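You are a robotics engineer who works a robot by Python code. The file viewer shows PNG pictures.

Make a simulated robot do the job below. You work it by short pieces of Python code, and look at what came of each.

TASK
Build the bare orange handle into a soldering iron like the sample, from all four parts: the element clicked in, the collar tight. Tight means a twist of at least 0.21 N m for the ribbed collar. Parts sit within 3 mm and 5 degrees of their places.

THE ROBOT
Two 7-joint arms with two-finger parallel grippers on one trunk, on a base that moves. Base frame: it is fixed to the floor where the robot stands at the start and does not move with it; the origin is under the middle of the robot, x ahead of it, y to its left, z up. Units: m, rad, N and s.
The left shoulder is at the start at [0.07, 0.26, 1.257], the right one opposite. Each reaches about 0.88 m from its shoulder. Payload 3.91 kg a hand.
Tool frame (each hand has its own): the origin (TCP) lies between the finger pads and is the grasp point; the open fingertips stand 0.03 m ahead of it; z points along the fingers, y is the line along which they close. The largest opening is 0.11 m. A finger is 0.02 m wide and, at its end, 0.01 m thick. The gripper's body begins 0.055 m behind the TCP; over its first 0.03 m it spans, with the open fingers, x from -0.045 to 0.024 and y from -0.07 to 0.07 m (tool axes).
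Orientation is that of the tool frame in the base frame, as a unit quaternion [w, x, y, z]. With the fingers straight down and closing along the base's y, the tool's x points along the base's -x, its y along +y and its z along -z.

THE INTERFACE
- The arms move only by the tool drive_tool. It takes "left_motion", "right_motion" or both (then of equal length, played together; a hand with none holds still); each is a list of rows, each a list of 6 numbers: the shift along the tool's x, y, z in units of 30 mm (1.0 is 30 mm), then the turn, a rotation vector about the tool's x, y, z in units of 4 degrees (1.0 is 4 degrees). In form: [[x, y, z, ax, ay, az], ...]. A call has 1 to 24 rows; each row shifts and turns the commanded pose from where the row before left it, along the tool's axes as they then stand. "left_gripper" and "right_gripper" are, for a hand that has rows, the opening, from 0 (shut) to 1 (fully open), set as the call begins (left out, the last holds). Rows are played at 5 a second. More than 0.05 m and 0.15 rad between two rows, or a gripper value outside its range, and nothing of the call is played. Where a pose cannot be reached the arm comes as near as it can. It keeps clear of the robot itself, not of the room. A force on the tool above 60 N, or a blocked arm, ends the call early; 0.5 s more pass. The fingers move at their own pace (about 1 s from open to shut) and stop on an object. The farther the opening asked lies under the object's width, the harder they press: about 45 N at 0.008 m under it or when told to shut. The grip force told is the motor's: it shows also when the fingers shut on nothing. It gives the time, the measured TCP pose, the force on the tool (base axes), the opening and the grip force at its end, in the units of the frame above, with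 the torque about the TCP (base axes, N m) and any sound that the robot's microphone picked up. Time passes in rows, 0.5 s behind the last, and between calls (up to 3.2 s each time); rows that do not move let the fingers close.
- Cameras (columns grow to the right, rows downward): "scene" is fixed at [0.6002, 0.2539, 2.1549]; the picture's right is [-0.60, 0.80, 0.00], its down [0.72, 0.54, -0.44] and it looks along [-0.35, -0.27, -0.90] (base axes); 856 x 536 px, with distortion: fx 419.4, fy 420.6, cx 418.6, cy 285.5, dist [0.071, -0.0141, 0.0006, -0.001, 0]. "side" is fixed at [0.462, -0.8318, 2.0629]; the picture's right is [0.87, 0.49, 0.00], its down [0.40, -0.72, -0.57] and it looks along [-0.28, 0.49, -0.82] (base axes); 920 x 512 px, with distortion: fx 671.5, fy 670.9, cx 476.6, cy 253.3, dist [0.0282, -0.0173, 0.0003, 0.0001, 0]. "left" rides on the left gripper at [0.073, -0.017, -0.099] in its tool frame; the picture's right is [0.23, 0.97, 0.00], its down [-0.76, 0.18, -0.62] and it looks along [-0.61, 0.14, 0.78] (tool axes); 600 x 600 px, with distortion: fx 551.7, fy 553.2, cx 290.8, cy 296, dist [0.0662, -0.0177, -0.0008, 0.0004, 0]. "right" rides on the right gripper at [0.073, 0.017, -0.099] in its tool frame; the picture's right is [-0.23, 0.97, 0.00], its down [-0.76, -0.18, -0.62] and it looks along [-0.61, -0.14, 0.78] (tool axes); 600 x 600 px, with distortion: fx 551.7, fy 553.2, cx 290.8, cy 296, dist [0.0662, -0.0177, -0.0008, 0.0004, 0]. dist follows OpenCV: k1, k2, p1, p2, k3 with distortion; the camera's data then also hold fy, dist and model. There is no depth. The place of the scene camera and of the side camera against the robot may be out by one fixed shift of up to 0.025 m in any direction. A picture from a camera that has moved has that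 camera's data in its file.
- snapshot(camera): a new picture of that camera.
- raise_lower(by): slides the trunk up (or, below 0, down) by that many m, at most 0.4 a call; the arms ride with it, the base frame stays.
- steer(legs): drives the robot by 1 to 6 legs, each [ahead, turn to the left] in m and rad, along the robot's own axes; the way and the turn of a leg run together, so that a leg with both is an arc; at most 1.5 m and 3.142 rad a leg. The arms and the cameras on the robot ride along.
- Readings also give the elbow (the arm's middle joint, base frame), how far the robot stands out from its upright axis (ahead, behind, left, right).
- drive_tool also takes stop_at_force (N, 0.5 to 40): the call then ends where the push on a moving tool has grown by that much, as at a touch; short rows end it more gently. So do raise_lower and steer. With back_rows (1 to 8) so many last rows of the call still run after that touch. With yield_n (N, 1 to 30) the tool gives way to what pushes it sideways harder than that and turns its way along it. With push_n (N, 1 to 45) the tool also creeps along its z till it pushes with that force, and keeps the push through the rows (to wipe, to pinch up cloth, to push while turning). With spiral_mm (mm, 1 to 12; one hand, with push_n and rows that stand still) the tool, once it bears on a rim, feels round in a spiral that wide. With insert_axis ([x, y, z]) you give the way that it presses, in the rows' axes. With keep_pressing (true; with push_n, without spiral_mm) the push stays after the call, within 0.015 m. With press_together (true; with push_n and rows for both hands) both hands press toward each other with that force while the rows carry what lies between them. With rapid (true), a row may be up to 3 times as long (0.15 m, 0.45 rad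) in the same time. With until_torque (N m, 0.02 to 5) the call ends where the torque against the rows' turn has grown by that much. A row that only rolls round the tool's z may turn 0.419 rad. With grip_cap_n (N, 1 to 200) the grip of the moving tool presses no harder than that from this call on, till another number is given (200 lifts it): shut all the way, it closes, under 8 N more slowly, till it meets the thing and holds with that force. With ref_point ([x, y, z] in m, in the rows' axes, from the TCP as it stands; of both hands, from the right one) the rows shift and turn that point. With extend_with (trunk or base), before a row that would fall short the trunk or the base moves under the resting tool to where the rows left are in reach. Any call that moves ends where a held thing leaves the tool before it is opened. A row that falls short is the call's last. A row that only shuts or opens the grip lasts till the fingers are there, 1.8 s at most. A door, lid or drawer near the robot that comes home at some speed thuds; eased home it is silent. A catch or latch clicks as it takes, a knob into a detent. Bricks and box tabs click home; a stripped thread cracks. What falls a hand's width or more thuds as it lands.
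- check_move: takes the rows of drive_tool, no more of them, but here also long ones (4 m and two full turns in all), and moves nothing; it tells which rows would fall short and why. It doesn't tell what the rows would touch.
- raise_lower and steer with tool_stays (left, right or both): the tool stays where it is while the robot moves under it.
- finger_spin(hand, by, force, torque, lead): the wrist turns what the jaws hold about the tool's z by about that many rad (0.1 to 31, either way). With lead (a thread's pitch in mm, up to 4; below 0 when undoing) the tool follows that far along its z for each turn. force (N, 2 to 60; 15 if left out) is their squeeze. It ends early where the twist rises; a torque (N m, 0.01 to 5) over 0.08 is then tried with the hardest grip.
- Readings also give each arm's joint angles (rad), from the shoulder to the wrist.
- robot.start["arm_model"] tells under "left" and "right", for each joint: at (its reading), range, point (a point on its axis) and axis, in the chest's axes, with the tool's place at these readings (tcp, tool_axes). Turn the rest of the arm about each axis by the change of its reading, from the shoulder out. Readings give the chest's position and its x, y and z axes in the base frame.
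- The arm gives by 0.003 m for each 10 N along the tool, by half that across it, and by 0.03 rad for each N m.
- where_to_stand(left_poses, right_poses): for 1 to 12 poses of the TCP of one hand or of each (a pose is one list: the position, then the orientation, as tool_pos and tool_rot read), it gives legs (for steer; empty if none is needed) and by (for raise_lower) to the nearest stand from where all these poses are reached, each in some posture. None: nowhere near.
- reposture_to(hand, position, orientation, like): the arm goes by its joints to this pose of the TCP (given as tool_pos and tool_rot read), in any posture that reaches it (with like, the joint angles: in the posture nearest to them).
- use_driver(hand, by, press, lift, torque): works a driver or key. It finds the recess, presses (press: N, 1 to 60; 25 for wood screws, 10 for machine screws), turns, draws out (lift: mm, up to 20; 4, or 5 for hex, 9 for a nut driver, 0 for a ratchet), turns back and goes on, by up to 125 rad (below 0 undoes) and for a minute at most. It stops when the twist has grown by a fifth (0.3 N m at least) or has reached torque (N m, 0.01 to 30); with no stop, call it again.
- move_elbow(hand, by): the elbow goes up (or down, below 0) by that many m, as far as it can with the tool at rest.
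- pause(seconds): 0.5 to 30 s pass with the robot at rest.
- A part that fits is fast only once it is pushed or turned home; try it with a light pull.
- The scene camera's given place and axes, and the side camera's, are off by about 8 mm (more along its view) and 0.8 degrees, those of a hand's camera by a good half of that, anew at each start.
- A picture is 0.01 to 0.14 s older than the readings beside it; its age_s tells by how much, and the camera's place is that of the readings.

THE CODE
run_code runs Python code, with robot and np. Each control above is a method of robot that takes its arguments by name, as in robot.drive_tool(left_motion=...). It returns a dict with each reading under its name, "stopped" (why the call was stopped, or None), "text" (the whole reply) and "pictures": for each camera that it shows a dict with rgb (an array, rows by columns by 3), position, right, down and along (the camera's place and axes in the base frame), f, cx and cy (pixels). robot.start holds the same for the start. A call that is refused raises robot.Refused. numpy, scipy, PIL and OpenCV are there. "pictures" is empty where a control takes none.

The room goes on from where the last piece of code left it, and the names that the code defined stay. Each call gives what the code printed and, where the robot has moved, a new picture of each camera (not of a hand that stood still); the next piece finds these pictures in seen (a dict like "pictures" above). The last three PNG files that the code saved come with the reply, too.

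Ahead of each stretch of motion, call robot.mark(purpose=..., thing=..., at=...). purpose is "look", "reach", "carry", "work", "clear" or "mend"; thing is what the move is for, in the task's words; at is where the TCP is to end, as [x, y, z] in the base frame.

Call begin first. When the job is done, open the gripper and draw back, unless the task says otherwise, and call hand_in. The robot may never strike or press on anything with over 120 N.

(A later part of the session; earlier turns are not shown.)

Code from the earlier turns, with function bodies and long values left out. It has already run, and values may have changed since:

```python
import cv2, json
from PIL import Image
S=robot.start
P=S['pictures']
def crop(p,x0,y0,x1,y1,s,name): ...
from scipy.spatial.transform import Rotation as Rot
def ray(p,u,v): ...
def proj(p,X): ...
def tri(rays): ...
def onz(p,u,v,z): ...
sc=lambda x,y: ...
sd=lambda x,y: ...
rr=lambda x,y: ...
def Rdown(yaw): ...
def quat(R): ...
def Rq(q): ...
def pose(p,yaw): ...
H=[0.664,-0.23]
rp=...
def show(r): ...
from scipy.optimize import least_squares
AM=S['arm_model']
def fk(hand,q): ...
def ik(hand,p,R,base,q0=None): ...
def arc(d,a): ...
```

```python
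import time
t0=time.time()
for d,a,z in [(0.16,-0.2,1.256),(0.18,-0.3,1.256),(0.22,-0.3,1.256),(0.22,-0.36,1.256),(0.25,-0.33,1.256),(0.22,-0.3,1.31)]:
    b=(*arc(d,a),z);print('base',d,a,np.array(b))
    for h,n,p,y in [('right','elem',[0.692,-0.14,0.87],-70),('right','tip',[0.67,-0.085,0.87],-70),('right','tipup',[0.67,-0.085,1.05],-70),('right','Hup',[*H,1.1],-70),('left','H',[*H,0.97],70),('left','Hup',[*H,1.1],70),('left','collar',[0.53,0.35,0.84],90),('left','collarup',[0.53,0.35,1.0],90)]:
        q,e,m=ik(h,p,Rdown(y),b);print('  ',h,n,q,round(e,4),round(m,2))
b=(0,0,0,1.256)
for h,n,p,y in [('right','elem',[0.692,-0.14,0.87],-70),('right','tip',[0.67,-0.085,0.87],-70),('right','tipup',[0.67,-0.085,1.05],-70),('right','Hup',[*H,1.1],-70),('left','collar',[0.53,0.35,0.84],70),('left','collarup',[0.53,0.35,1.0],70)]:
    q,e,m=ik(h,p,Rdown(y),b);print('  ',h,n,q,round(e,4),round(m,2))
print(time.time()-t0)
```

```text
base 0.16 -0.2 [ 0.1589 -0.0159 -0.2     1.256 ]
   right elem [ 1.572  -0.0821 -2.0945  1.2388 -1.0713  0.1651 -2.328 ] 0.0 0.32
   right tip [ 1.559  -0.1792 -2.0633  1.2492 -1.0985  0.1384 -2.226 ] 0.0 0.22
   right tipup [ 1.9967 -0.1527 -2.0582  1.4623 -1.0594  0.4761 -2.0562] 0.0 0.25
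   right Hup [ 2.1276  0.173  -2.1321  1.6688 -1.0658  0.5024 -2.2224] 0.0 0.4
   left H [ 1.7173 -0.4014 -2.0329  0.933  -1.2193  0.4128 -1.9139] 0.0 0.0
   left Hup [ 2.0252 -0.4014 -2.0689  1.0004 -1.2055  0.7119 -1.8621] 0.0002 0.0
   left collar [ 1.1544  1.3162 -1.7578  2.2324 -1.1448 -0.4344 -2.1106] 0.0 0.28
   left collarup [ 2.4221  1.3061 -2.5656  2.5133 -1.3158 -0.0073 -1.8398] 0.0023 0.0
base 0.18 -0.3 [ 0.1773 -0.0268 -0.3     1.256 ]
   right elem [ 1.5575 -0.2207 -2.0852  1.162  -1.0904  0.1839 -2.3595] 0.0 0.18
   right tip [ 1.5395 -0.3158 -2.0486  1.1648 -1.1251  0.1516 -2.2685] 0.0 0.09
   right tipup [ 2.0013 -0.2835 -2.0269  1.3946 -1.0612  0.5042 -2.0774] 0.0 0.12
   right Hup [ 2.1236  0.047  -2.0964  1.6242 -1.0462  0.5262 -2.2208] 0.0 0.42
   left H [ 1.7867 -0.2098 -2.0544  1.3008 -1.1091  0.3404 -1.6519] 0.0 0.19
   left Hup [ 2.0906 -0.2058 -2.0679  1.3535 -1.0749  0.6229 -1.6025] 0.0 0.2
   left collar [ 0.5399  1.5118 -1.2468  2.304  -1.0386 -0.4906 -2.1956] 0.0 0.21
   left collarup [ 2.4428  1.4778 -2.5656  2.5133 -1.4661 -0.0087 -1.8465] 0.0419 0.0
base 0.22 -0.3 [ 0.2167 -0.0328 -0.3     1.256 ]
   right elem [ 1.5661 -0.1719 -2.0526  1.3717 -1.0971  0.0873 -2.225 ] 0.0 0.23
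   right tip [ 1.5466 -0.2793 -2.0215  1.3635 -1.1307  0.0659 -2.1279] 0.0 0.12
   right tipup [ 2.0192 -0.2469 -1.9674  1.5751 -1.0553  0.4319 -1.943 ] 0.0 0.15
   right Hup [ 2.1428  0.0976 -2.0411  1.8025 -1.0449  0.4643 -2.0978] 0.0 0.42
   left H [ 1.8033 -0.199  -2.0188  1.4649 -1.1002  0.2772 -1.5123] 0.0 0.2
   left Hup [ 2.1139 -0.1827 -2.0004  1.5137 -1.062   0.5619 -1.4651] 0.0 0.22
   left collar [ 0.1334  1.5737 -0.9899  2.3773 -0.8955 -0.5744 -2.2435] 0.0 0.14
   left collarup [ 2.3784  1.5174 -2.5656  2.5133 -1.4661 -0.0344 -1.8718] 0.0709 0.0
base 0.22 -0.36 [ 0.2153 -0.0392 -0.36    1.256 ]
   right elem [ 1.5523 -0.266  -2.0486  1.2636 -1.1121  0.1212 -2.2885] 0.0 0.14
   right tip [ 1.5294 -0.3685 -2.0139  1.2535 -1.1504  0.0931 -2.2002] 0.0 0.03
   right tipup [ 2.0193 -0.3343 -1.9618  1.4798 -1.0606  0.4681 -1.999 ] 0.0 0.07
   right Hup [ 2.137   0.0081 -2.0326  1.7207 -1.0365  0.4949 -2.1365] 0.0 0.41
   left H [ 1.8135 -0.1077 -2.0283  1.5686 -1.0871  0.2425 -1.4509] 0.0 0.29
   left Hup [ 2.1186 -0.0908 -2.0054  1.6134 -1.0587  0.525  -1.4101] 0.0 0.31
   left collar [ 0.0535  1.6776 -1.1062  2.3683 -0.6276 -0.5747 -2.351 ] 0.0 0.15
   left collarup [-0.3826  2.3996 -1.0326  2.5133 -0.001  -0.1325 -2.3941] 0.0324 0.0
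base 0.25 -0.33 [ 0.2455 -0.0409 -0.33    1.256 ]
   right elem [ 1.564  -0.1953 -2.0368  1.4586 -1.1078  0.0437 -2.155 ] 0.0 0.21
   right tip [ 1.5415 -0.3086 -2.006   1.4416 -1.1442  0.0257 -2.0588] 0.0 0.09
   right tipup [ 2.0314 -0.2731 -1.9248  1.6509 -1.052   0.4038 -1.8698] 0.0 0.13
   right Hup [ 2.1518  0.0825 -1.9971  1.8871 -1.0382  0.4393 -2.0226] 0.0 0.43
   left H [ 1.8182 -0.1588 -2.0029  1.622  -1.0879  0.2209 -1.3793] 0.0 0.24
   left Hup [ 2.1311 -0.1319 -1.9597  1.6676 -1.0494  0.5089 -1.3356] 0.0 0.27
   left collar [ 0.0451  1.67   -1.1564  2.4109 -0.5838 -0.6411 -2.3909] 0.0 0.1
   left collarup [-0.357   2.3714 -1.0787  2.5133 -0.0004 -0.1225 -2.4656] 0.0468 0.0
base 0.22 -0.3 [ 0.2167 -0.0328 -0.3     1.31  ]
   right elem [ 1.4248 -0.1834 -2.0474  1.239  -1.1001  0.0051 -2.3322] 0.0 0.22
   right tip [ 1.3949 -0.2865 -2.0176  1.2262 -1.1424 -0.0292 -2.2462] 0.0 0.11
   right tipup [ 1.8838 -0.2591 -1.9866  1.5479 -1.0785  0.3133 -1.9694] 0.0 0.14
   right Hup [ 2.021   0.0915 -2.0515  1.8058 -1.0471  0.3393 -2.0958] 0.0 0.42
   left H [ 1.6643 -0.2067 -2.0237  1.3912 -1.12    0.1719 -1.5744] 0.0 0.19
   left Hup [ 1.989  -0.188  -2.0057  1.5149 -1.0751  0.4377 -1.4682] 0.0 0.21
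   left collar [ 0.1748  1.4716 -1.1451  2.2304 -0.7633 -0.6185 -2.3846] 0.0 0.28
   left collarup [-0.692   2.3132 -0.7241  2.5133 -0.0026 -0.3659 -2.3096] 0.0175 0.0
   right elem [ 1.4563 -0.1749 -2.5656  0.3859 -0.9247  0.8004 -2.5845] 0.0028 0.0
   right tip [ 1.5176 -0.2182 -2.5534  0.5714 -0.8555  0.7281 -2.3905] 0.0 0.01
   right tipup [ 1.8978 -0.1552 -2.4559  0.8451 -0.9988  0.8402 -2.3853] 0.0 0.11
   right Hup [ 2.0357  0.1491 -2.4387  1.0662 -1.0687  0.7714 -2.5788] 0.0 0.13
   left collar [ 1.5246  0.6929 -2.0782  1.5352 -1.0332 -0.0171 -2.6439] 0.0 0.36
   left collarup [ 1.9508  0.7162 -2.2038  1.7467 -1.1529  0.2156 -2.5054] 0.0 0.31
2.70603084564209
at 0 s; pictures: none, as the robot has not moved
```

```python
from scipy.interpolate import CubicSpline, PchipInterpolator
from scipy.spatial.transform import Slerp
last=S
VIEWS={'right':[],'left':[]}
def cur(h): return np.array(last[h+'_tool_pos']),Rq(last[h+'_tool_rot'])
def keep(h,name,n=3):
    ims=[]
    for i in range(n):
        r=robot.snapshot(camera=h);p=dict(r['pictures'][h]);ims.append(np.asarray(p['rgb'],float))
    p['rgb']=np.mean(ims,0);p['name']=name
    src=r if h+'_tool_pos' in r else last
    p['tp']=np.array(src[h+'_tool_pos']);p['tR']=Rq(src[h+'_tool_rot'])
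    VIEWS[h].append(p);return p
def rep(r):
    global last
    last=r;print(r['text'])
r=robot.snapshot(camera='right');print(r['text'])
keep('right','start');keep('left','start')
robot.mark(purpose='reach',thing='element',at=[0.46,-0.277,1.213])
rep(robot.steer(legs=[[0.17,-0.27]]))
```

```text
taken
time_s: 2.2
left_tool_pos: [0.5552, 0.0122, 1.1964]
left_tool_rot: [0.0, 0.135, 0.991, -0.001]
left_force: [-0.5, 0.4, -0.7]
left_torque: [-0.02, -0.01, -0.01]
left_finger_gap: 0.1101
left_grip_force: 0.1
left_joint angles: [2.286, 0.412, -1.658, 2.302, -1.251, 0.616, -2.747]
left_elbow: [0.6014, 0.2536, 1.4909]
right_tool_pos: [0.4599, -0.2758, 1.2144]
right_tool_rot: [0.001, 0.136, 0.991, 0.001]
right_force: [-0.4, -0.6, -0.6]
right_torque: [0.02, -0.03, -0.01]
right_finger_gap: 0.11
right_grip_force: 0.1
right_joint angles: [2.318, 0.506, -1.599, 2.356, -1.302, 0.689, -2.773]
right_elbow: [0.3725, -0.5123, 1.4899]
trunk travel left (down, up): [-0.767, 0.173]
robot x, y, heading: [0.1664, -0.0223, -0.27]
stands out: [0.418, 0.284, 0.45, 0.478]
chest position: [0.1687, -0.0225, 1.2576]
chest axes: [[0.9633, -0.2685, 0.0011], [0.2685, 0.9633, -0.0006], [-0.0009, 0.0008, 1.0]]
at 2 s; pictures: scene, right, left, side
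```

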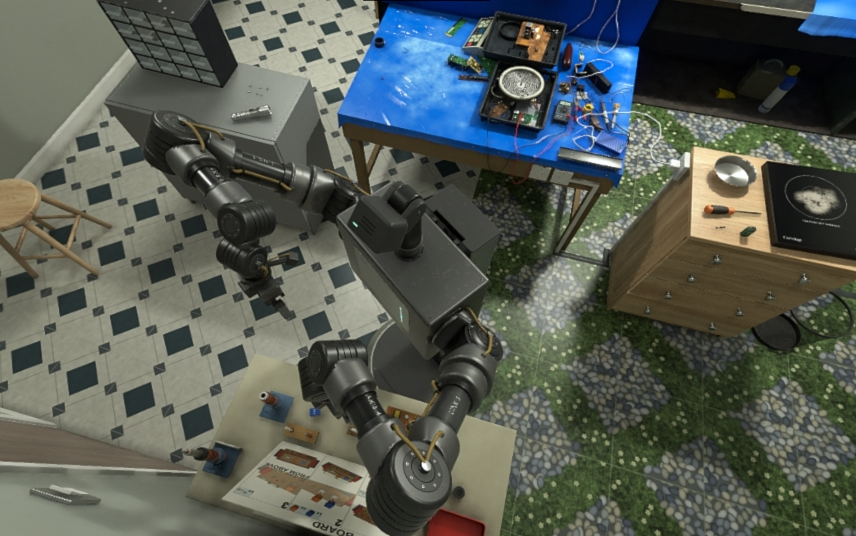

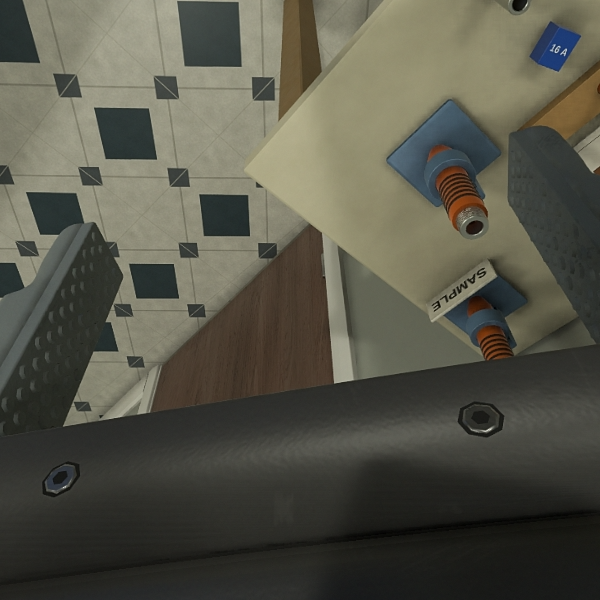

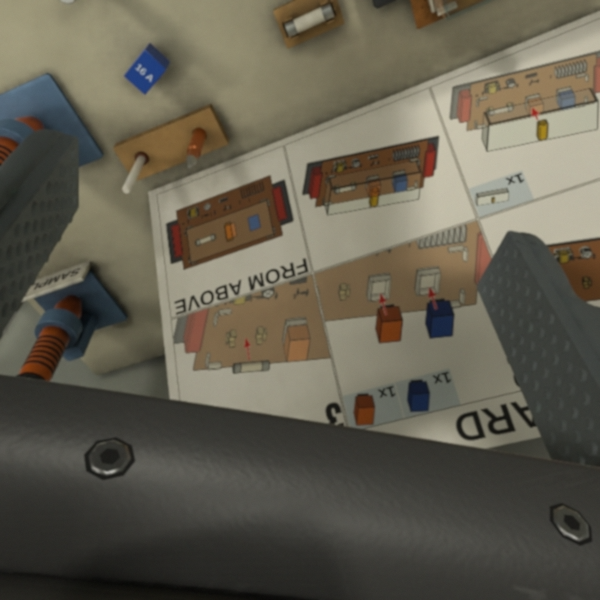

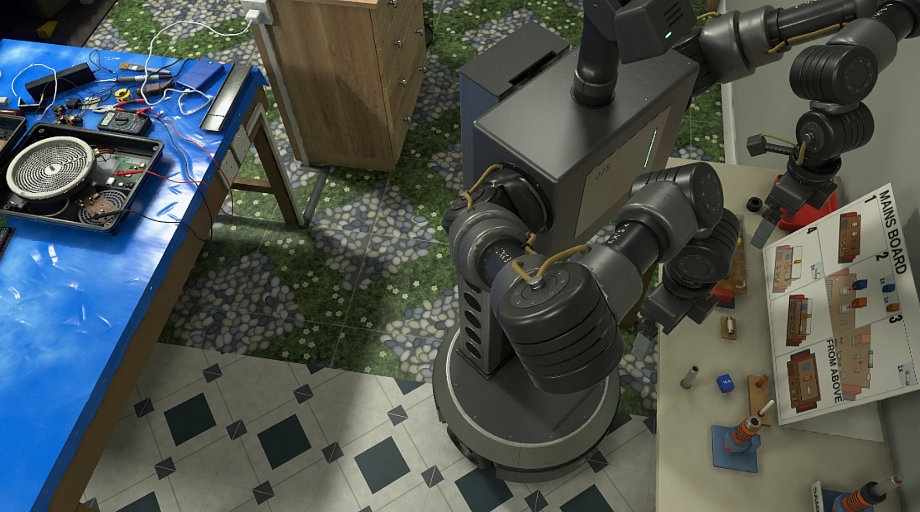

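```python
R1=keep('right','stand');L1=keep('left','stand')
R0=VIEWS['right'][0];L0=VIEWS['left'][0]
for p in (R0,R1,L0,L1):
    print(p['tR'].T@(p['position']-p['tp']),p['tR'].T@p['right'],p['tR'].T@p['along'])
print(tri([rr(268,897),ray(R1,474,226)]))
print(tri([rr(316,410),ray(R1,451,99)]),tri([rr(90,535),ray(R1,387,160)]))
print(tri([ray(R0,138,263),ray(R1,245,171)]))
print(tri([rr(612,732),ray(L1,126,190)]),tri([rr(584,588),ray(L1,141,158)]))
crop(R1,360,0,600,260,4,'a.png');crop(L1,0,0,260,240,4,'b.png')
```

```text
[ 0.0738  0.017  -0.1011] [-0.2268  0.9739  0.0006] [-0.6068 -0.1418  0.7821]
[ 0.0725  0.0158 -0.0995] [-0.2263  0.9741 -0.0003] [-0.6079 -0.141   0.7815]
[ 0.073  -0.0186 -0.0968] [0.2295 0.9734 0.0007] [-0.6068  0.1425  0.782 ]
[ 0.0729 -0.0188 -0.099 ] [ 0.2283  0.9736 -0.0002] [-0.6067  0.1423  0.782 ]
(array([ 0.666 , -0.2247,  0.9383]), [0.0001, 0.0001])
(array([ 0.6253, -0.1977,  0.7949]), [0.001, 0.001]) (array([ 0.652 , -0.2716,  0.7963]), [0.0004, 0.0004])
(array([ 0.5955, -0.4041,  0.7907]), [0.0007, 0.0007])
(array([ 0.6972, -0.1349,  0.8697]), [0.0016, 0.0016]) (array([ 0.6958, -0.1343,  0.8095]), [0.0019, 0.0019])
at 2 s; pictures: a.png, b.png
```

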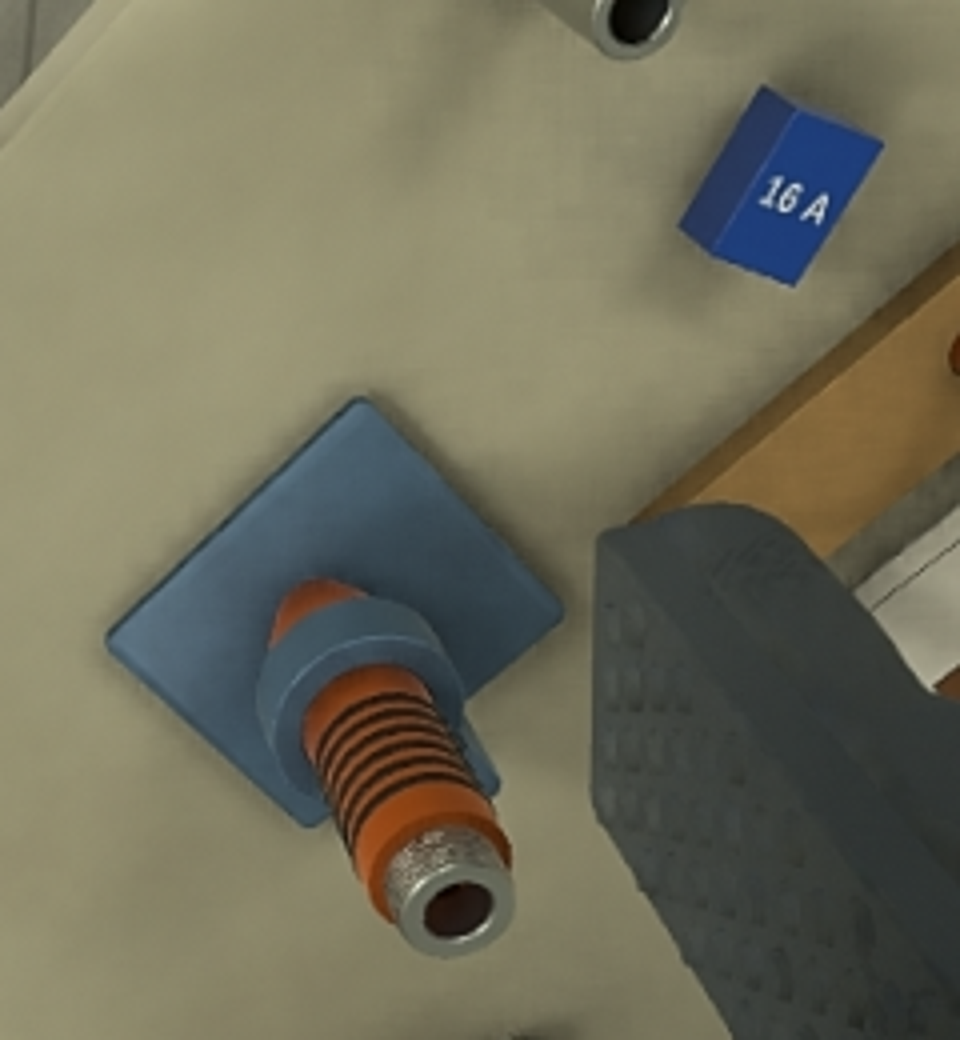

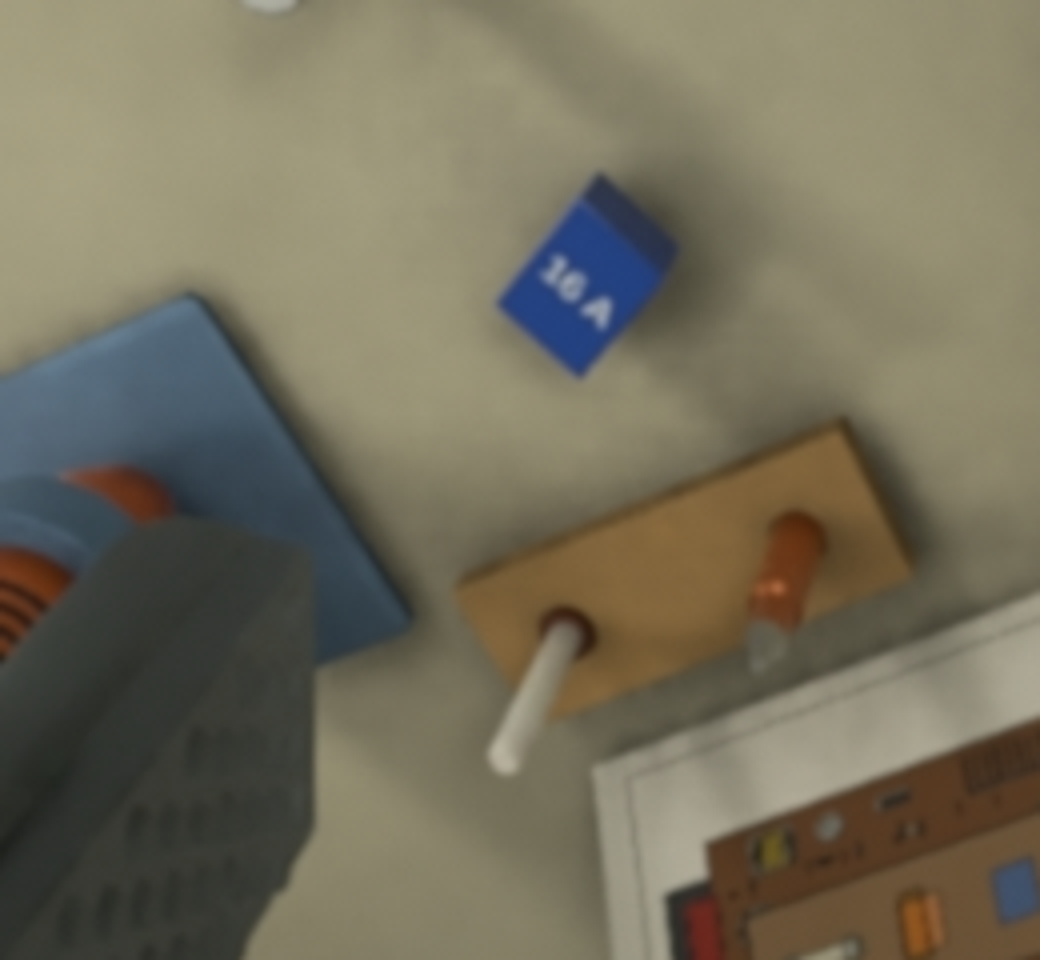

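```python
CMD={}
def cmd(h): return CMD.get(h,cur(h))
def rows_from(p0,Rs,Ps,RR):
    rows=[];p=p0;R=Rs
    for pn,Rn in zip(Ps,RR):
        rows.append([*map(float,R.T@(pn-p)/0.03),*map(float,np.degrees(Rot.from_matrix(R.T@Rn).as_rotvec())/4)])
        p,R=pn,Rn
    return rows
def path(h,wps,Rend,n,start=None,ease=True,rspan=(0,1)):
    p0,Rs=start or cur(h)
    W=np.array([p0,*wps],float)
    # polyline with rounded corners (Chaikin)
    for it in range(4):
        if len(W)<3:break
        N=[W[0]]
        for i in range(len(W)-1):
            if i>0:N.append(.75*W[i]+.25*W[i+1])
            if i<len(W)-2:N.append(.25*W[i]+.75*W[i+1])
        W=np.array(N+[W[-1]])
    s=np.r_[0,np.cumsum(np.linalg.norm(np.diff(W,axis=0),axis=1))];s=s/max(s[-1],1e-9)
    t=np.arange(1,n+1)/n
    u=(t*t*(3-2*t)) if ease else t
    Ps=np.stack([np.interp(u,s,W[:,k]) for k in range(3)],1)
    rv=Rot.from_matrix(Rs.T@Rend).as_rotvec()
    ur=np.clip((u-rspan[0])/(rspan[1]-rspan[0]),0,1)
    RR=[Rs@Rot.from_rotvec(rv*x).as_matrix() for x in ur]
    path.P=Ps
    return rows_from(p0,Rs,Ps,RR)
CAMT={'right':(np.array([0.073,0.017,-0.099]),np.array([-0.2268,0.9739,0]),np.array([-0.6071,-0.1416,0.7819])),
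      'left':(np.array([0.073,-0.017,-0.099]),np.array([0.2268,0.9739,0]),np.array([-0.6071,0.1416,0.7819]))}
def virt(h,p,R):
    c=dict(VIEWS[h][0]);t,r,a=CAMT[h]
    c.update(position=np.array(p)+R@t,right=R@r,along=R@a,down=R@np.cross(a,r));return c
C0=onz(L0,480,232.5,0.812);print('collar',C0,'tray',onz(L0,420,272,0.82),onz(L0,485,267,0.82))
T=np.array([[0.666,-0.2247,0.938],[0.697,-0.135,0.87],[0.697,-0.135,0.81],[0.676,-0.08,0.87],[0.618,-0.112,0.825],[0.625,-0.198,0.795],[0.868,-0.245,1.025]])
for p,y in [([0.59,-0.14,1.05],-45),([0.60,-0.12,1.03],-50),([0.697,-0.135,0.93],-85)]:
    print(p,y,proj(virt('right',p,Rdown(y)),T).round())
for p,y in [([0.50,0.26,0.99],50),([0.52,0.28,0.97],60)]:
    print(p,y,proj(virt('left',p,Rdown(y)),C0).round())
rm=path('right',[[0.56,-0.15,1.12],[0.59,-0.135,1.05]],Rdown(-45),14)
lm=path('left',[[0.53,0.2,1.04],[0.52,0.28,0.97]],Rdown(60),14)
print(np.abs(np.array(lm)).max(0))
print(robot.check_move(left_motion=lm,right_motion=rm)['text'])
```

```text
collar [0.5389 0.373  0.812 ] tray [0.5938 0.3293 0.82  ] [0.5724 0.3923 0.82  ]
[0.59, -0.14, 1.05] -45 [[330. 325.]
 [466. 156.]
 [442. 114.]
 [517.  37.]
 [364.   8.]
 [289. 130.]
 [646. 623.]]
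[0.6, -0.12, 1.03] -50 [[314. 369.]
 [446. 182.]
 [425. 135.]
 [485.  60.]
 [329.  40.]
 [271. 162.]
 [676. 667.]]
[0.697, -0.135, 0.93] -85 [[ 234.  533.]
 [ 291.  164.]
 [ 291.   96.]
 [ 175.  -33.]
 [  61.   76.]
 [ 165.  234.]
 [1209.  903.]]
[0.5, 0.26, 0.99] 50 [318. 261.]
[0.52, 0.28, 0.97] 60 [307. 246.]
[0.4376 0.9574 0.7986 0.0028 0.0016 2.009 ]
left hand would fall short: row 5, 6, 7, 8, 9, 10 (row 5: joint 3, 4 at its end (1 is at the shoulder); short by 0.011 m and 0.035 rad; the last pose is in reach with the trunk moved by 0.1 m; with extend_with the robot looks for a place from which the rows are in reach)
at 2 s; pictures: scene, side
```

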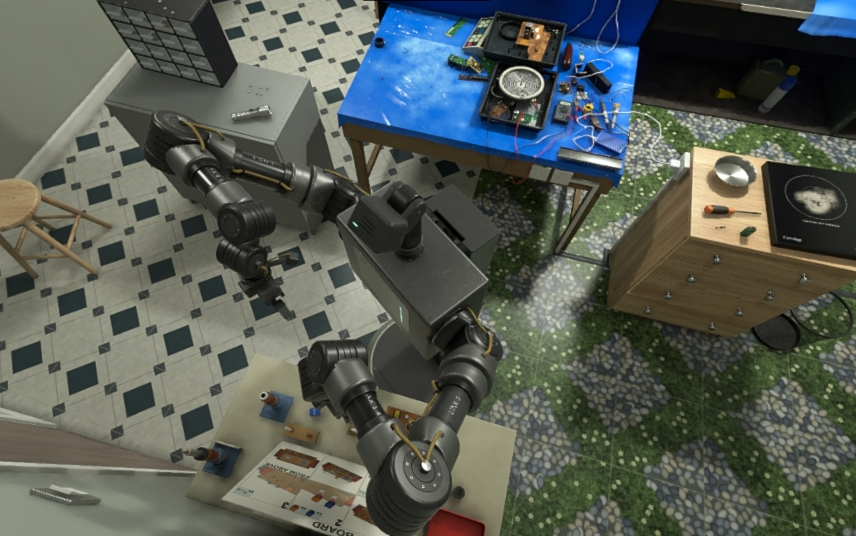

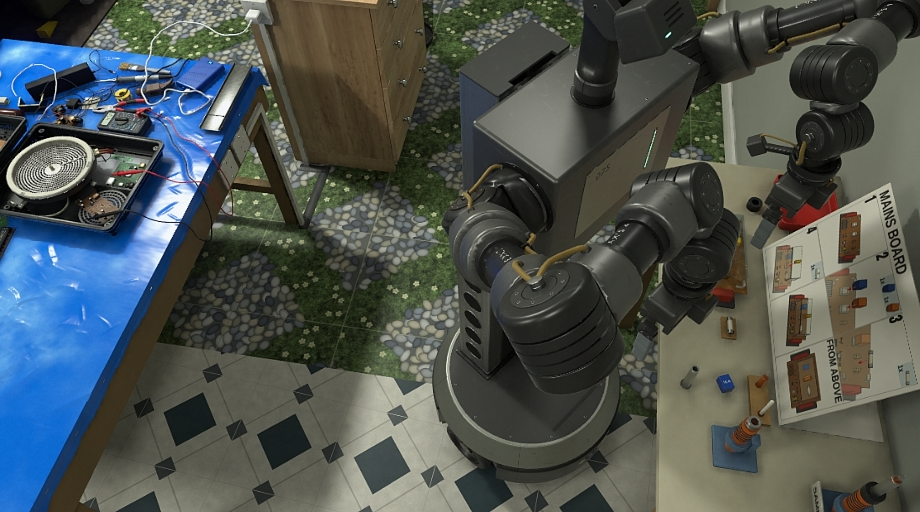

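```python
for w,y in [([[0.63,0.15,1.04],[0.555,0.31,0.94]],60),([[0.63,0.15,1.02],[0.55,0.32,0.92]],65),([[0.60,0.10,1.0],[0.55,0.32,0.92]],65)]:
    lm=path('left',w,Rdown(y),16);rm=path('right',[[0.56,-0.15,1.12],[0.595,-0.125,1.04]],Rdown(-48),16)
    print(proj(virt('left',w[-1],Rdown(y)),C0).round(),np.linalg.norm(np.array(lm)[:,:3],axis=1).max()*.03,np.abs(np.array(lm)[:,5]).max()*4)
    l2=path('left',[[C0[0],C0[1],0.87],[C0[0],C0[1],0.825]],Rdown(85),4,start=(np.array(w[-1]),Rdown(y)))
    r2=path('right',[[0.697,-0.135,0.96],[0.697,-0.135,0.87]],Rdown(-85),4,start=(np.array([0.595,-0.125,1.04]),Rdown(-48)))
    print(robot.check_move(left_motion=lm+l2,right_motion=rm+r2)['text'])
```

```text
[363. 211.] 0.038527575752894755 7.042642357126368
every row is in reach
[341. 223.] 0.04067860248062779 7.50895076318421
every row is in reach
[341. 223.] 0.04129343304770581 7.50895076318421
every row is in reach
at 2 s; pictures: scene, side
```

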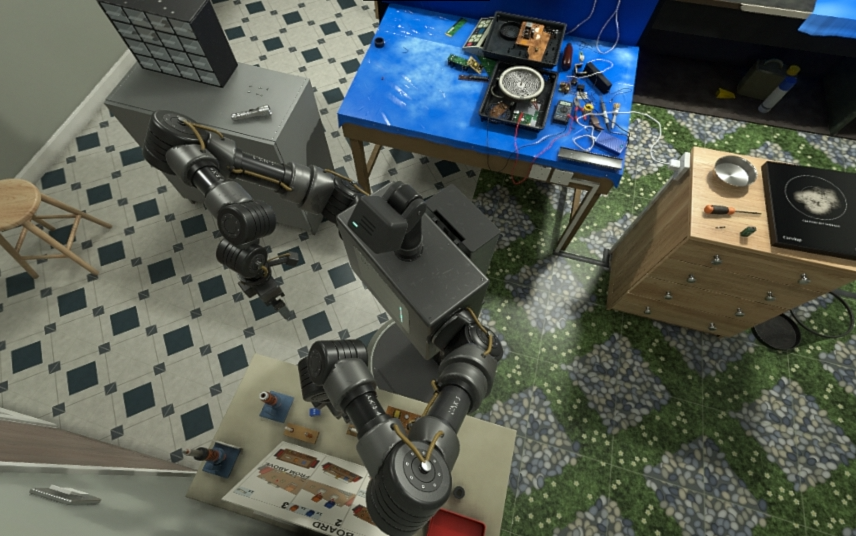

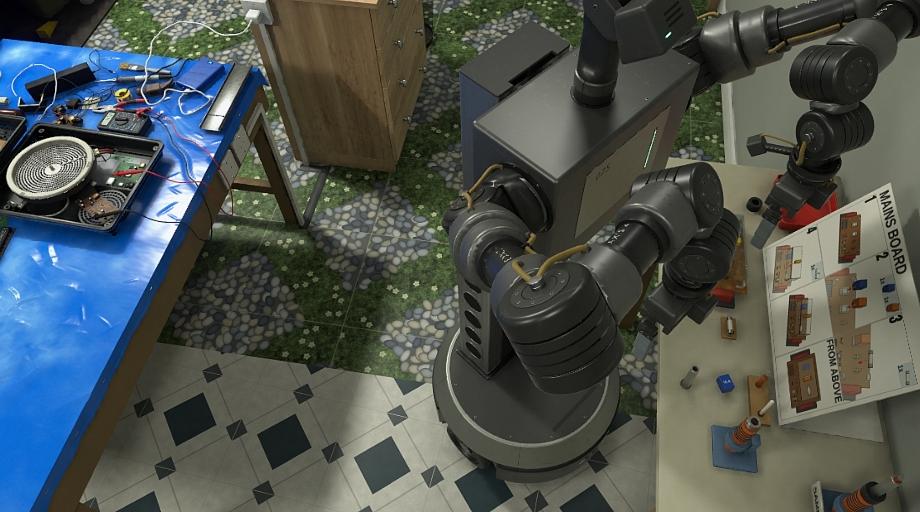

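```python
n=np.array([0.937,0.349,0])
for uv in [(310,225),(160,365)]:
    X=onz(R1,*uv,0);print(X,X@n)
X=onz(L1,92,371,0.79);print('table back',X,X@n)
b=(0.1687,-0.0225,-0.272,1.2576);Rb=Rot.from_euler('z',b[2]).as_matrix()
lm=path('left',[[0.62,0.15,1.04],[0.555,0.31,0.94]],Rdown(60),16);Ps=path.P
t=np.arange(1,17)/16;u=t*t*(3-2*t);q=None
for p,x in zip(Ps,u):
    q,e,m=ik('left',p,Rdown(-15.5+75.5*x),b,q);el=Rb@fk('left',q)[2][3]+[b[0],b[1],b[3]];print(p,el,round(el@n,3),round(e,4))
```

```text
[ 1.124  -0.5762 -0.    ] 0.8521386559441155
[ 1.3662 -1.2717  0.    ] 0.8362924212957031
table back [ 0.9967 -0.2671  0.79  ] 0.8406465875679509
[0.5566 0.0151 1.1931] [0.5769 0.2578 1.519 ] 0.631 0.0
[0.5604 0.0233 1.1838] [0.5817 0.264  1.5128] 0.637 0.0
[0.5664 0.036  1.1693] [0.5885 0.2735 1.5029] 0.647 0.0
[0.5742 0.0526 1.1506] [0.5964 0.2861 1.4897] 0.659 0.0
[0.5831 0.0723 1.1284] [0.6046 0.3015 1.4731] 0.672 0.0
[0.5922 0.0947 1.1038] [0.612  0.3199 1.4531] 0.685 0.0
[0.5997 0.1198 1.0778] [0.6172 0.3418 1.4299] 0.698 0.0
[0.6037 0.1474 1.0517] [0.6182 0.3672 1.4048] 0.707 0.0
[0.6017 0.1768 1.0276] [0.6133 0.3958 1.3796] 0.713 0.0
[0.5948 0.2062 1.0063] [0.6023 0.4254 1.3555] 0.713 0.0
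[0.5854 0.2339 0.9878] [0.5861 0.4543 1.3325] 0.708 0.0
[0.5758 0.2587 0.972 ] [0.5661 0.4806 1.3109] 0.698 0.0
[0.5673 0.2797 0.9589] [0.5449 0.5024 1.2915] 0.686 0.0
[0.5607 0.2959 0.9488] [0.5257 0.5183 1.2761] 0.673 0.0
[0.5565 0.3063 0.9423] [0.5122 0.5279 1.2663] 0.664 0.0
[0.555 0.31  0.94 ] [0.5073 0.5311 1.263 ] 0.661 0.0
at 2 s; pictures: none, as the robot has not moved
```

```python
pr=np.array([0.595,-0.125,1.04]);pl=np.array([0.555,0.31,0.94])
lm=path('left',[[0.63,0.15,1.04],pl],Rdown(60),16);rm=path('right',[[0.56,-0.15,1.12],pr],Rdown(-48),16)
robot.mark(purpose='reach',thing='element (right hand) and collar (left hand)',at=pr.tolist())
rep(robot.drive_tool(left_motion=lm,right_motion=rm,left_gripper=0.7))
CMD['right']=(pr,Rdown(-48));CMD['left']=(pl,Rdown(60))
R2=keep('right','way');L2=keep('left','way')
for h,p in (('right',R2),('left',L2)):
    print(p['tp']-CMD[h][0],Rot.from_matrix(p['tR']@CMD[h][1].T).as_rotvec(),p['tR'].T@(p['position']-p['tp']))
crop(R2,220,0,560,400,3,'a.png')
```

```text
time_s: 5.8
left_tool_pos: [0.5547, 0.3105, 0.9388]
left_tool_rot: [0.0, -0.499, 0.866, 0.0]
left_force: [-0.8, 0.1, -0.1]
left_torque: [-0.01, 0.02, -0.03]
left_finger_gap: 0.0773
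left_grip_force: 0.0
left_joint angles: [1.874, 1.346, -2.213, 2.484, -1.3, -0.23, -2.309]
left_elbow: [0.5091, 0.5299, 1.2726]
right_tool_pos: [0.5964, -0.1262, 1.0403]
right_tool_rot: [-0.002, 0.404, 0.915, -0.001]
right_force: [-0.3, 0.0, 0.2]
right_torque: [0.01, -0.03, 0.04]
right_finger_gap: 0.11
right_grip_force: 0.1
right_joint angles: [1.936, -0.049, -1.883, 1.801, -1.166, 0.284, -2.3]
right_elbow: [0.5217, -0.3385, 1.3821]
left joints allow a turn about the tool's z of: [0.698, -5.236]
right joints allow a turn about the tool's z of: [5.236, -0.698]
trunk travel left (down, up): [-0.767, 0.173]
robot x, y, heading: [0.1664, -0.0223, -0.27]
stands out: [0.495, 0.284, 0.696, 0.323]
chest position: [0.1682, -0.0241, 1.2576]
chest axes: [[0.9633, -0.2684, -0.0001], [0.2684, 0.9633, -0.0003], [0.0002, 0.0003, 1.0]]
[ 0.0014 -0.0012  0.0003] [-0.0002  0.0045  0.0062] [ 0.0719  0.0161 -0.0993]
[-0.0003  0.0005 -0.0012] [ 0.      0.     -0.0017] [ 0.0718 -0.0193 -0.0982]
at 6 s; pictures: scene, right, left, side, a.png
```

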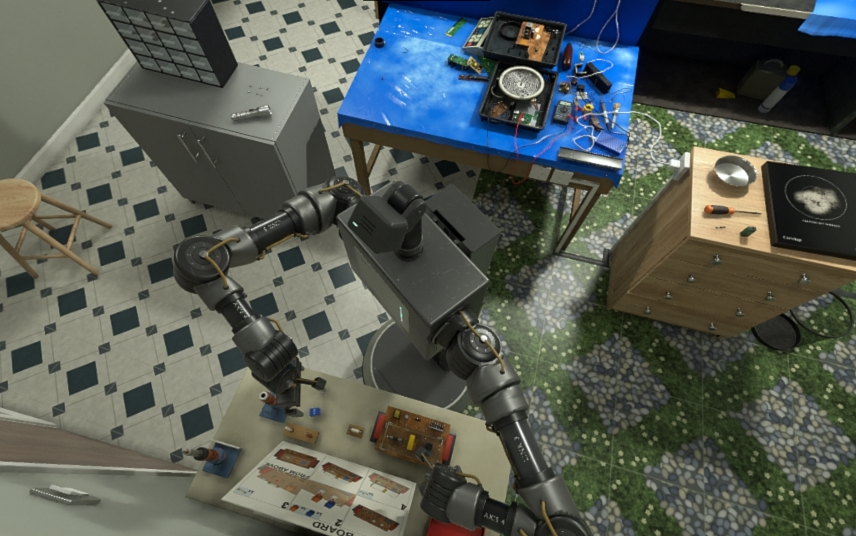

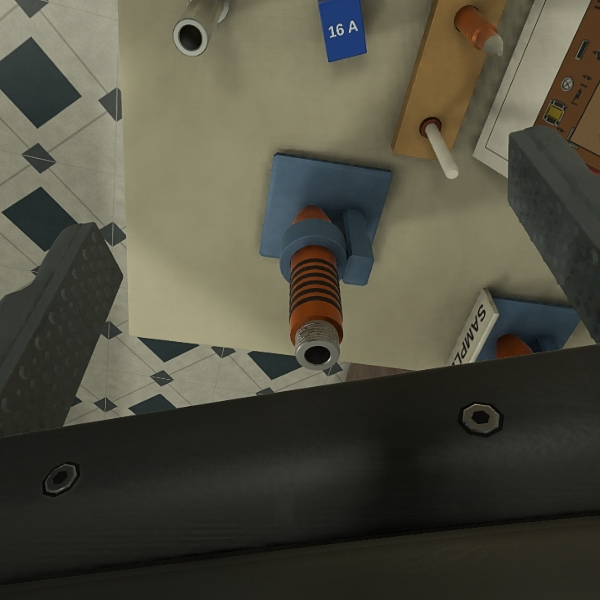

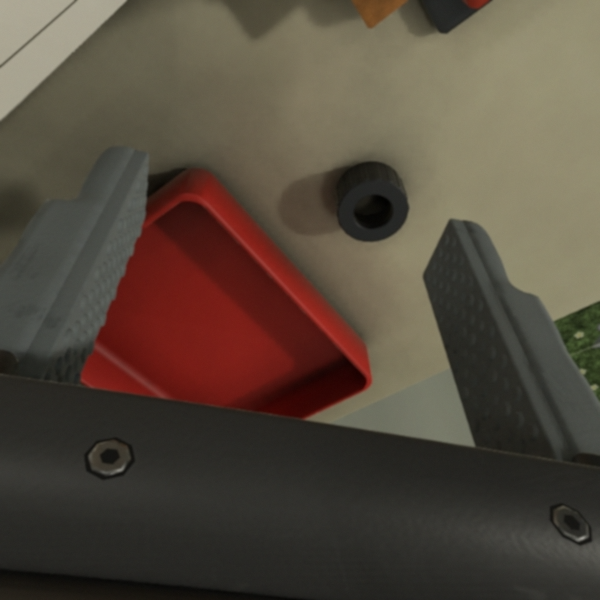

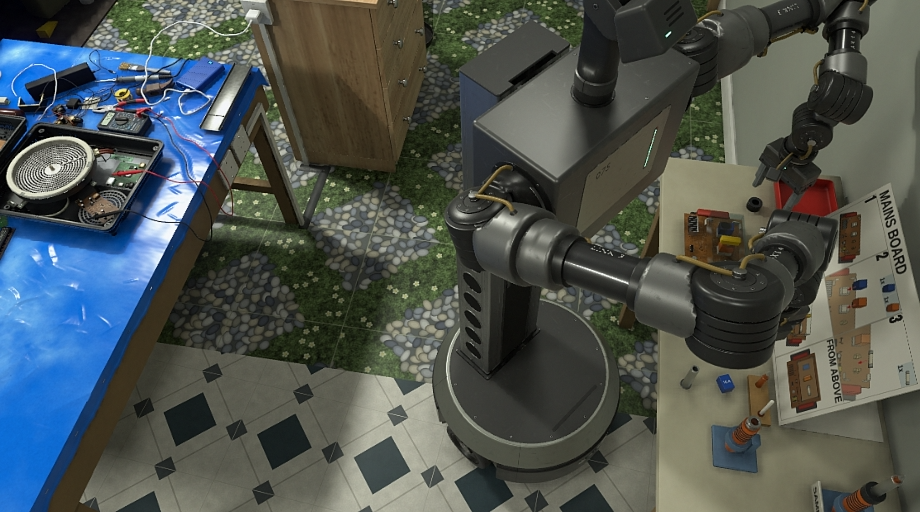

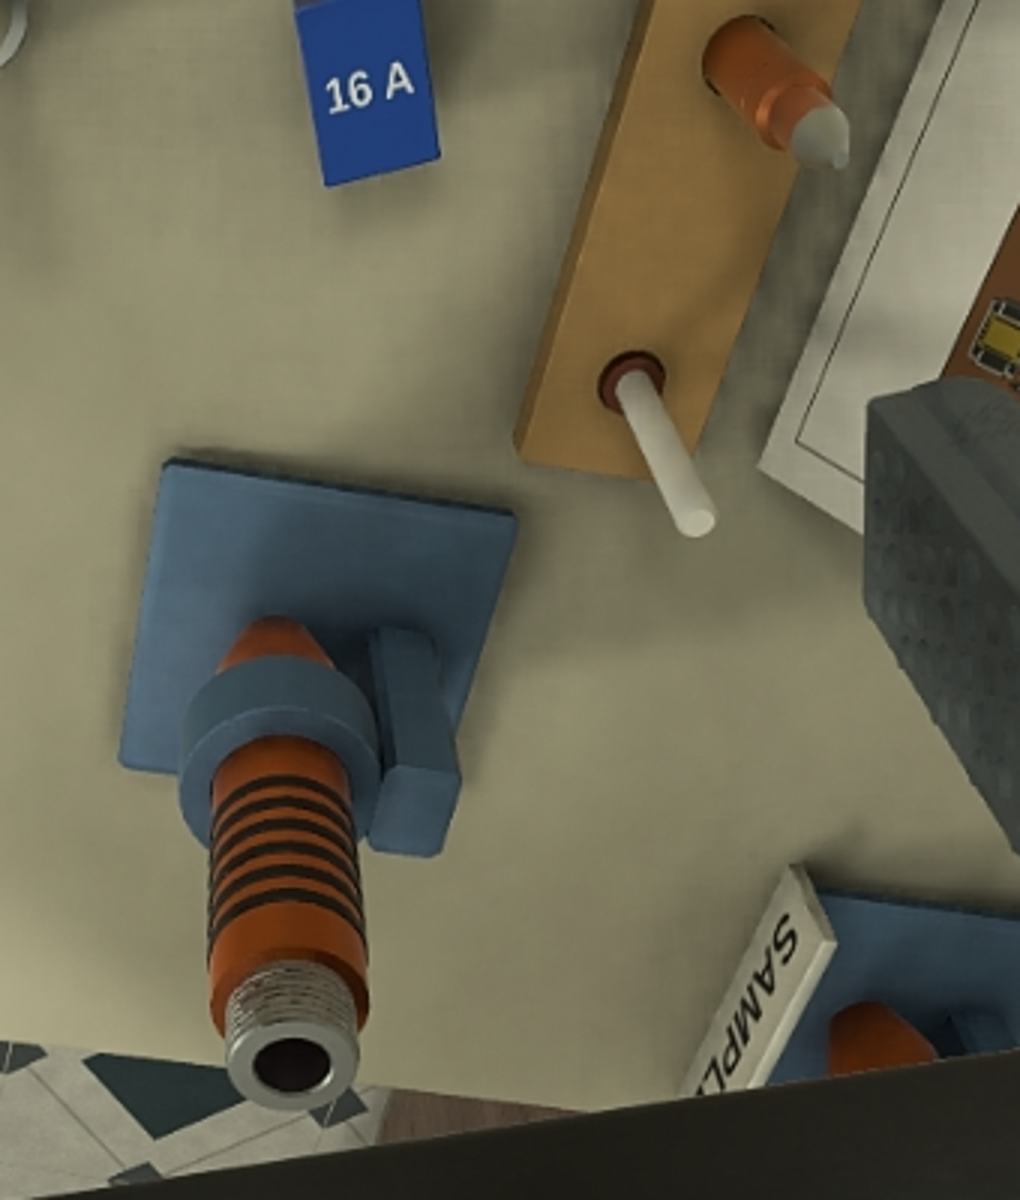

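```python
from PIL import ImageDraw
VW={'R0':R0,'R1':R1,'R2':R2,'L0':L0,'L1':L1,'L2':L2}
def f0(x0,y0,s): return lambda x,y:(x0+(x+.5)/s-.5,y0+(y+.5)/s-.5)
a0=f0(240,150,4);a1=f0(360,0,4);a2=f0(220,0,3);b1=f0(0,0,4)
OBS={'R0':{'H':a0(268,897),'Sl':a0(513,279),'E':a0(612,731),'Eb':a0(584,586),'T':a0(824,642),'p1':a0(316,410),'p2':a0(89,536),'p3':a0(454,599),'r1':a0(636,436),'r2':a0(708,365),'r3':a0(651,328),'r4':a0(576,400),'k1':a0(498,572),'k2':a0(812,418),'k3':a0(864,507),'tc':(138.5,262.5)},
'R1':{'H':a1(458,910),'p1':a1(360,397),'p2':a1(105,641),'p3':a1(565,612),'p4':a1(308,830),'r1':a1(794,287),'r2':a1(884,144),'r3':a1(798,108),'r4':a1(712,255),'tc':(245,171)},
'R2':{'H':a2(293,1066),'Sl':(190,37),'E':a2(697,521),'Eb':a2(631,382),'T':a2(840,162),'p1':a2(166,462),'p2':a2(119,767),'p3':a2(517,516),'r1':a2(326,186),'r2':a2(440,159),'r4':a2(298,12),'k1':a2(520,462),'tc':(129,335)},
'L1':{'E':b1(505,760),'Eb':b1(567,633),'T':b1(757,668),'p1':b1(192,294),'p3':b1(412,629),'r1':b1(580,378),'r2':b1(664,276),'r3':b1(582,203),'r4':b1(497,303),'k1':b1(456,592),'k2':b1(838,424),'k3':b1(910,574)},'L0':{},'L2':{}}
def montage(items,name,half=14,s=7,cols=6):
    W=2*half*s;rows=(len(items)+cols-1)//cols
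    im=Image.new('RGB',(W*cols,W*rows))
    for i,(v,k,uv) in enumerate(items):
        M=np.array([[1/s,0,uv[0]-half+.5/s],[0,1/s,uv[1]-half+.5/s]])
        t=cv2.warpAffine(np.asarray(VW[v]['rgb'],np.float32),M,(W,W),flags=cv2.INTER_CUBIC|cv2.WARP_INVERSE_MAP)
        t=np.clip(t*min(3,235/max(t.max(),1)),0,255).astype(np.uint8)
        t=Image.fromarray(t);d=ImageDraw.Draw(t);c=W/2-.5
        for a,b in((-14,-4),(4,14)):
            d.line([c+a,c,c+b,c],fill=(0,255,0));d.line([c,c+a,c,c+b],fill=(0,255,0))
        d.text((2,2),f'{v} {k}',fill=(255,0,255));im.paste(t,(W*(i%cols),W*(i//cols)))
    im.save(name)
it=[(v,k,uv) for v in OBS for k,uv in OBS[v].items()]
montage(it[:26],'a.png');montage(it[26:],'b.png')
im=Image.new('RGB',(1440,1280))
for i,(p,box) in enumerate([(R1,(30,205,150,311)),(R2,(470,110,590,216)),(L2,(80,130,200,236)),(L2,(400,200,520,306))]):
    im.paste(Image.fromarray(np.clip(p['rgb']*1.4,0,255).astype(np.uint8)).crop(box).resize((720,636),Image.BICUBIC),(720*(i%2),640*(i//2)))
im.save('c.png')
```

```text
at 6 s; pictures: a.png, b.png, c.png
```

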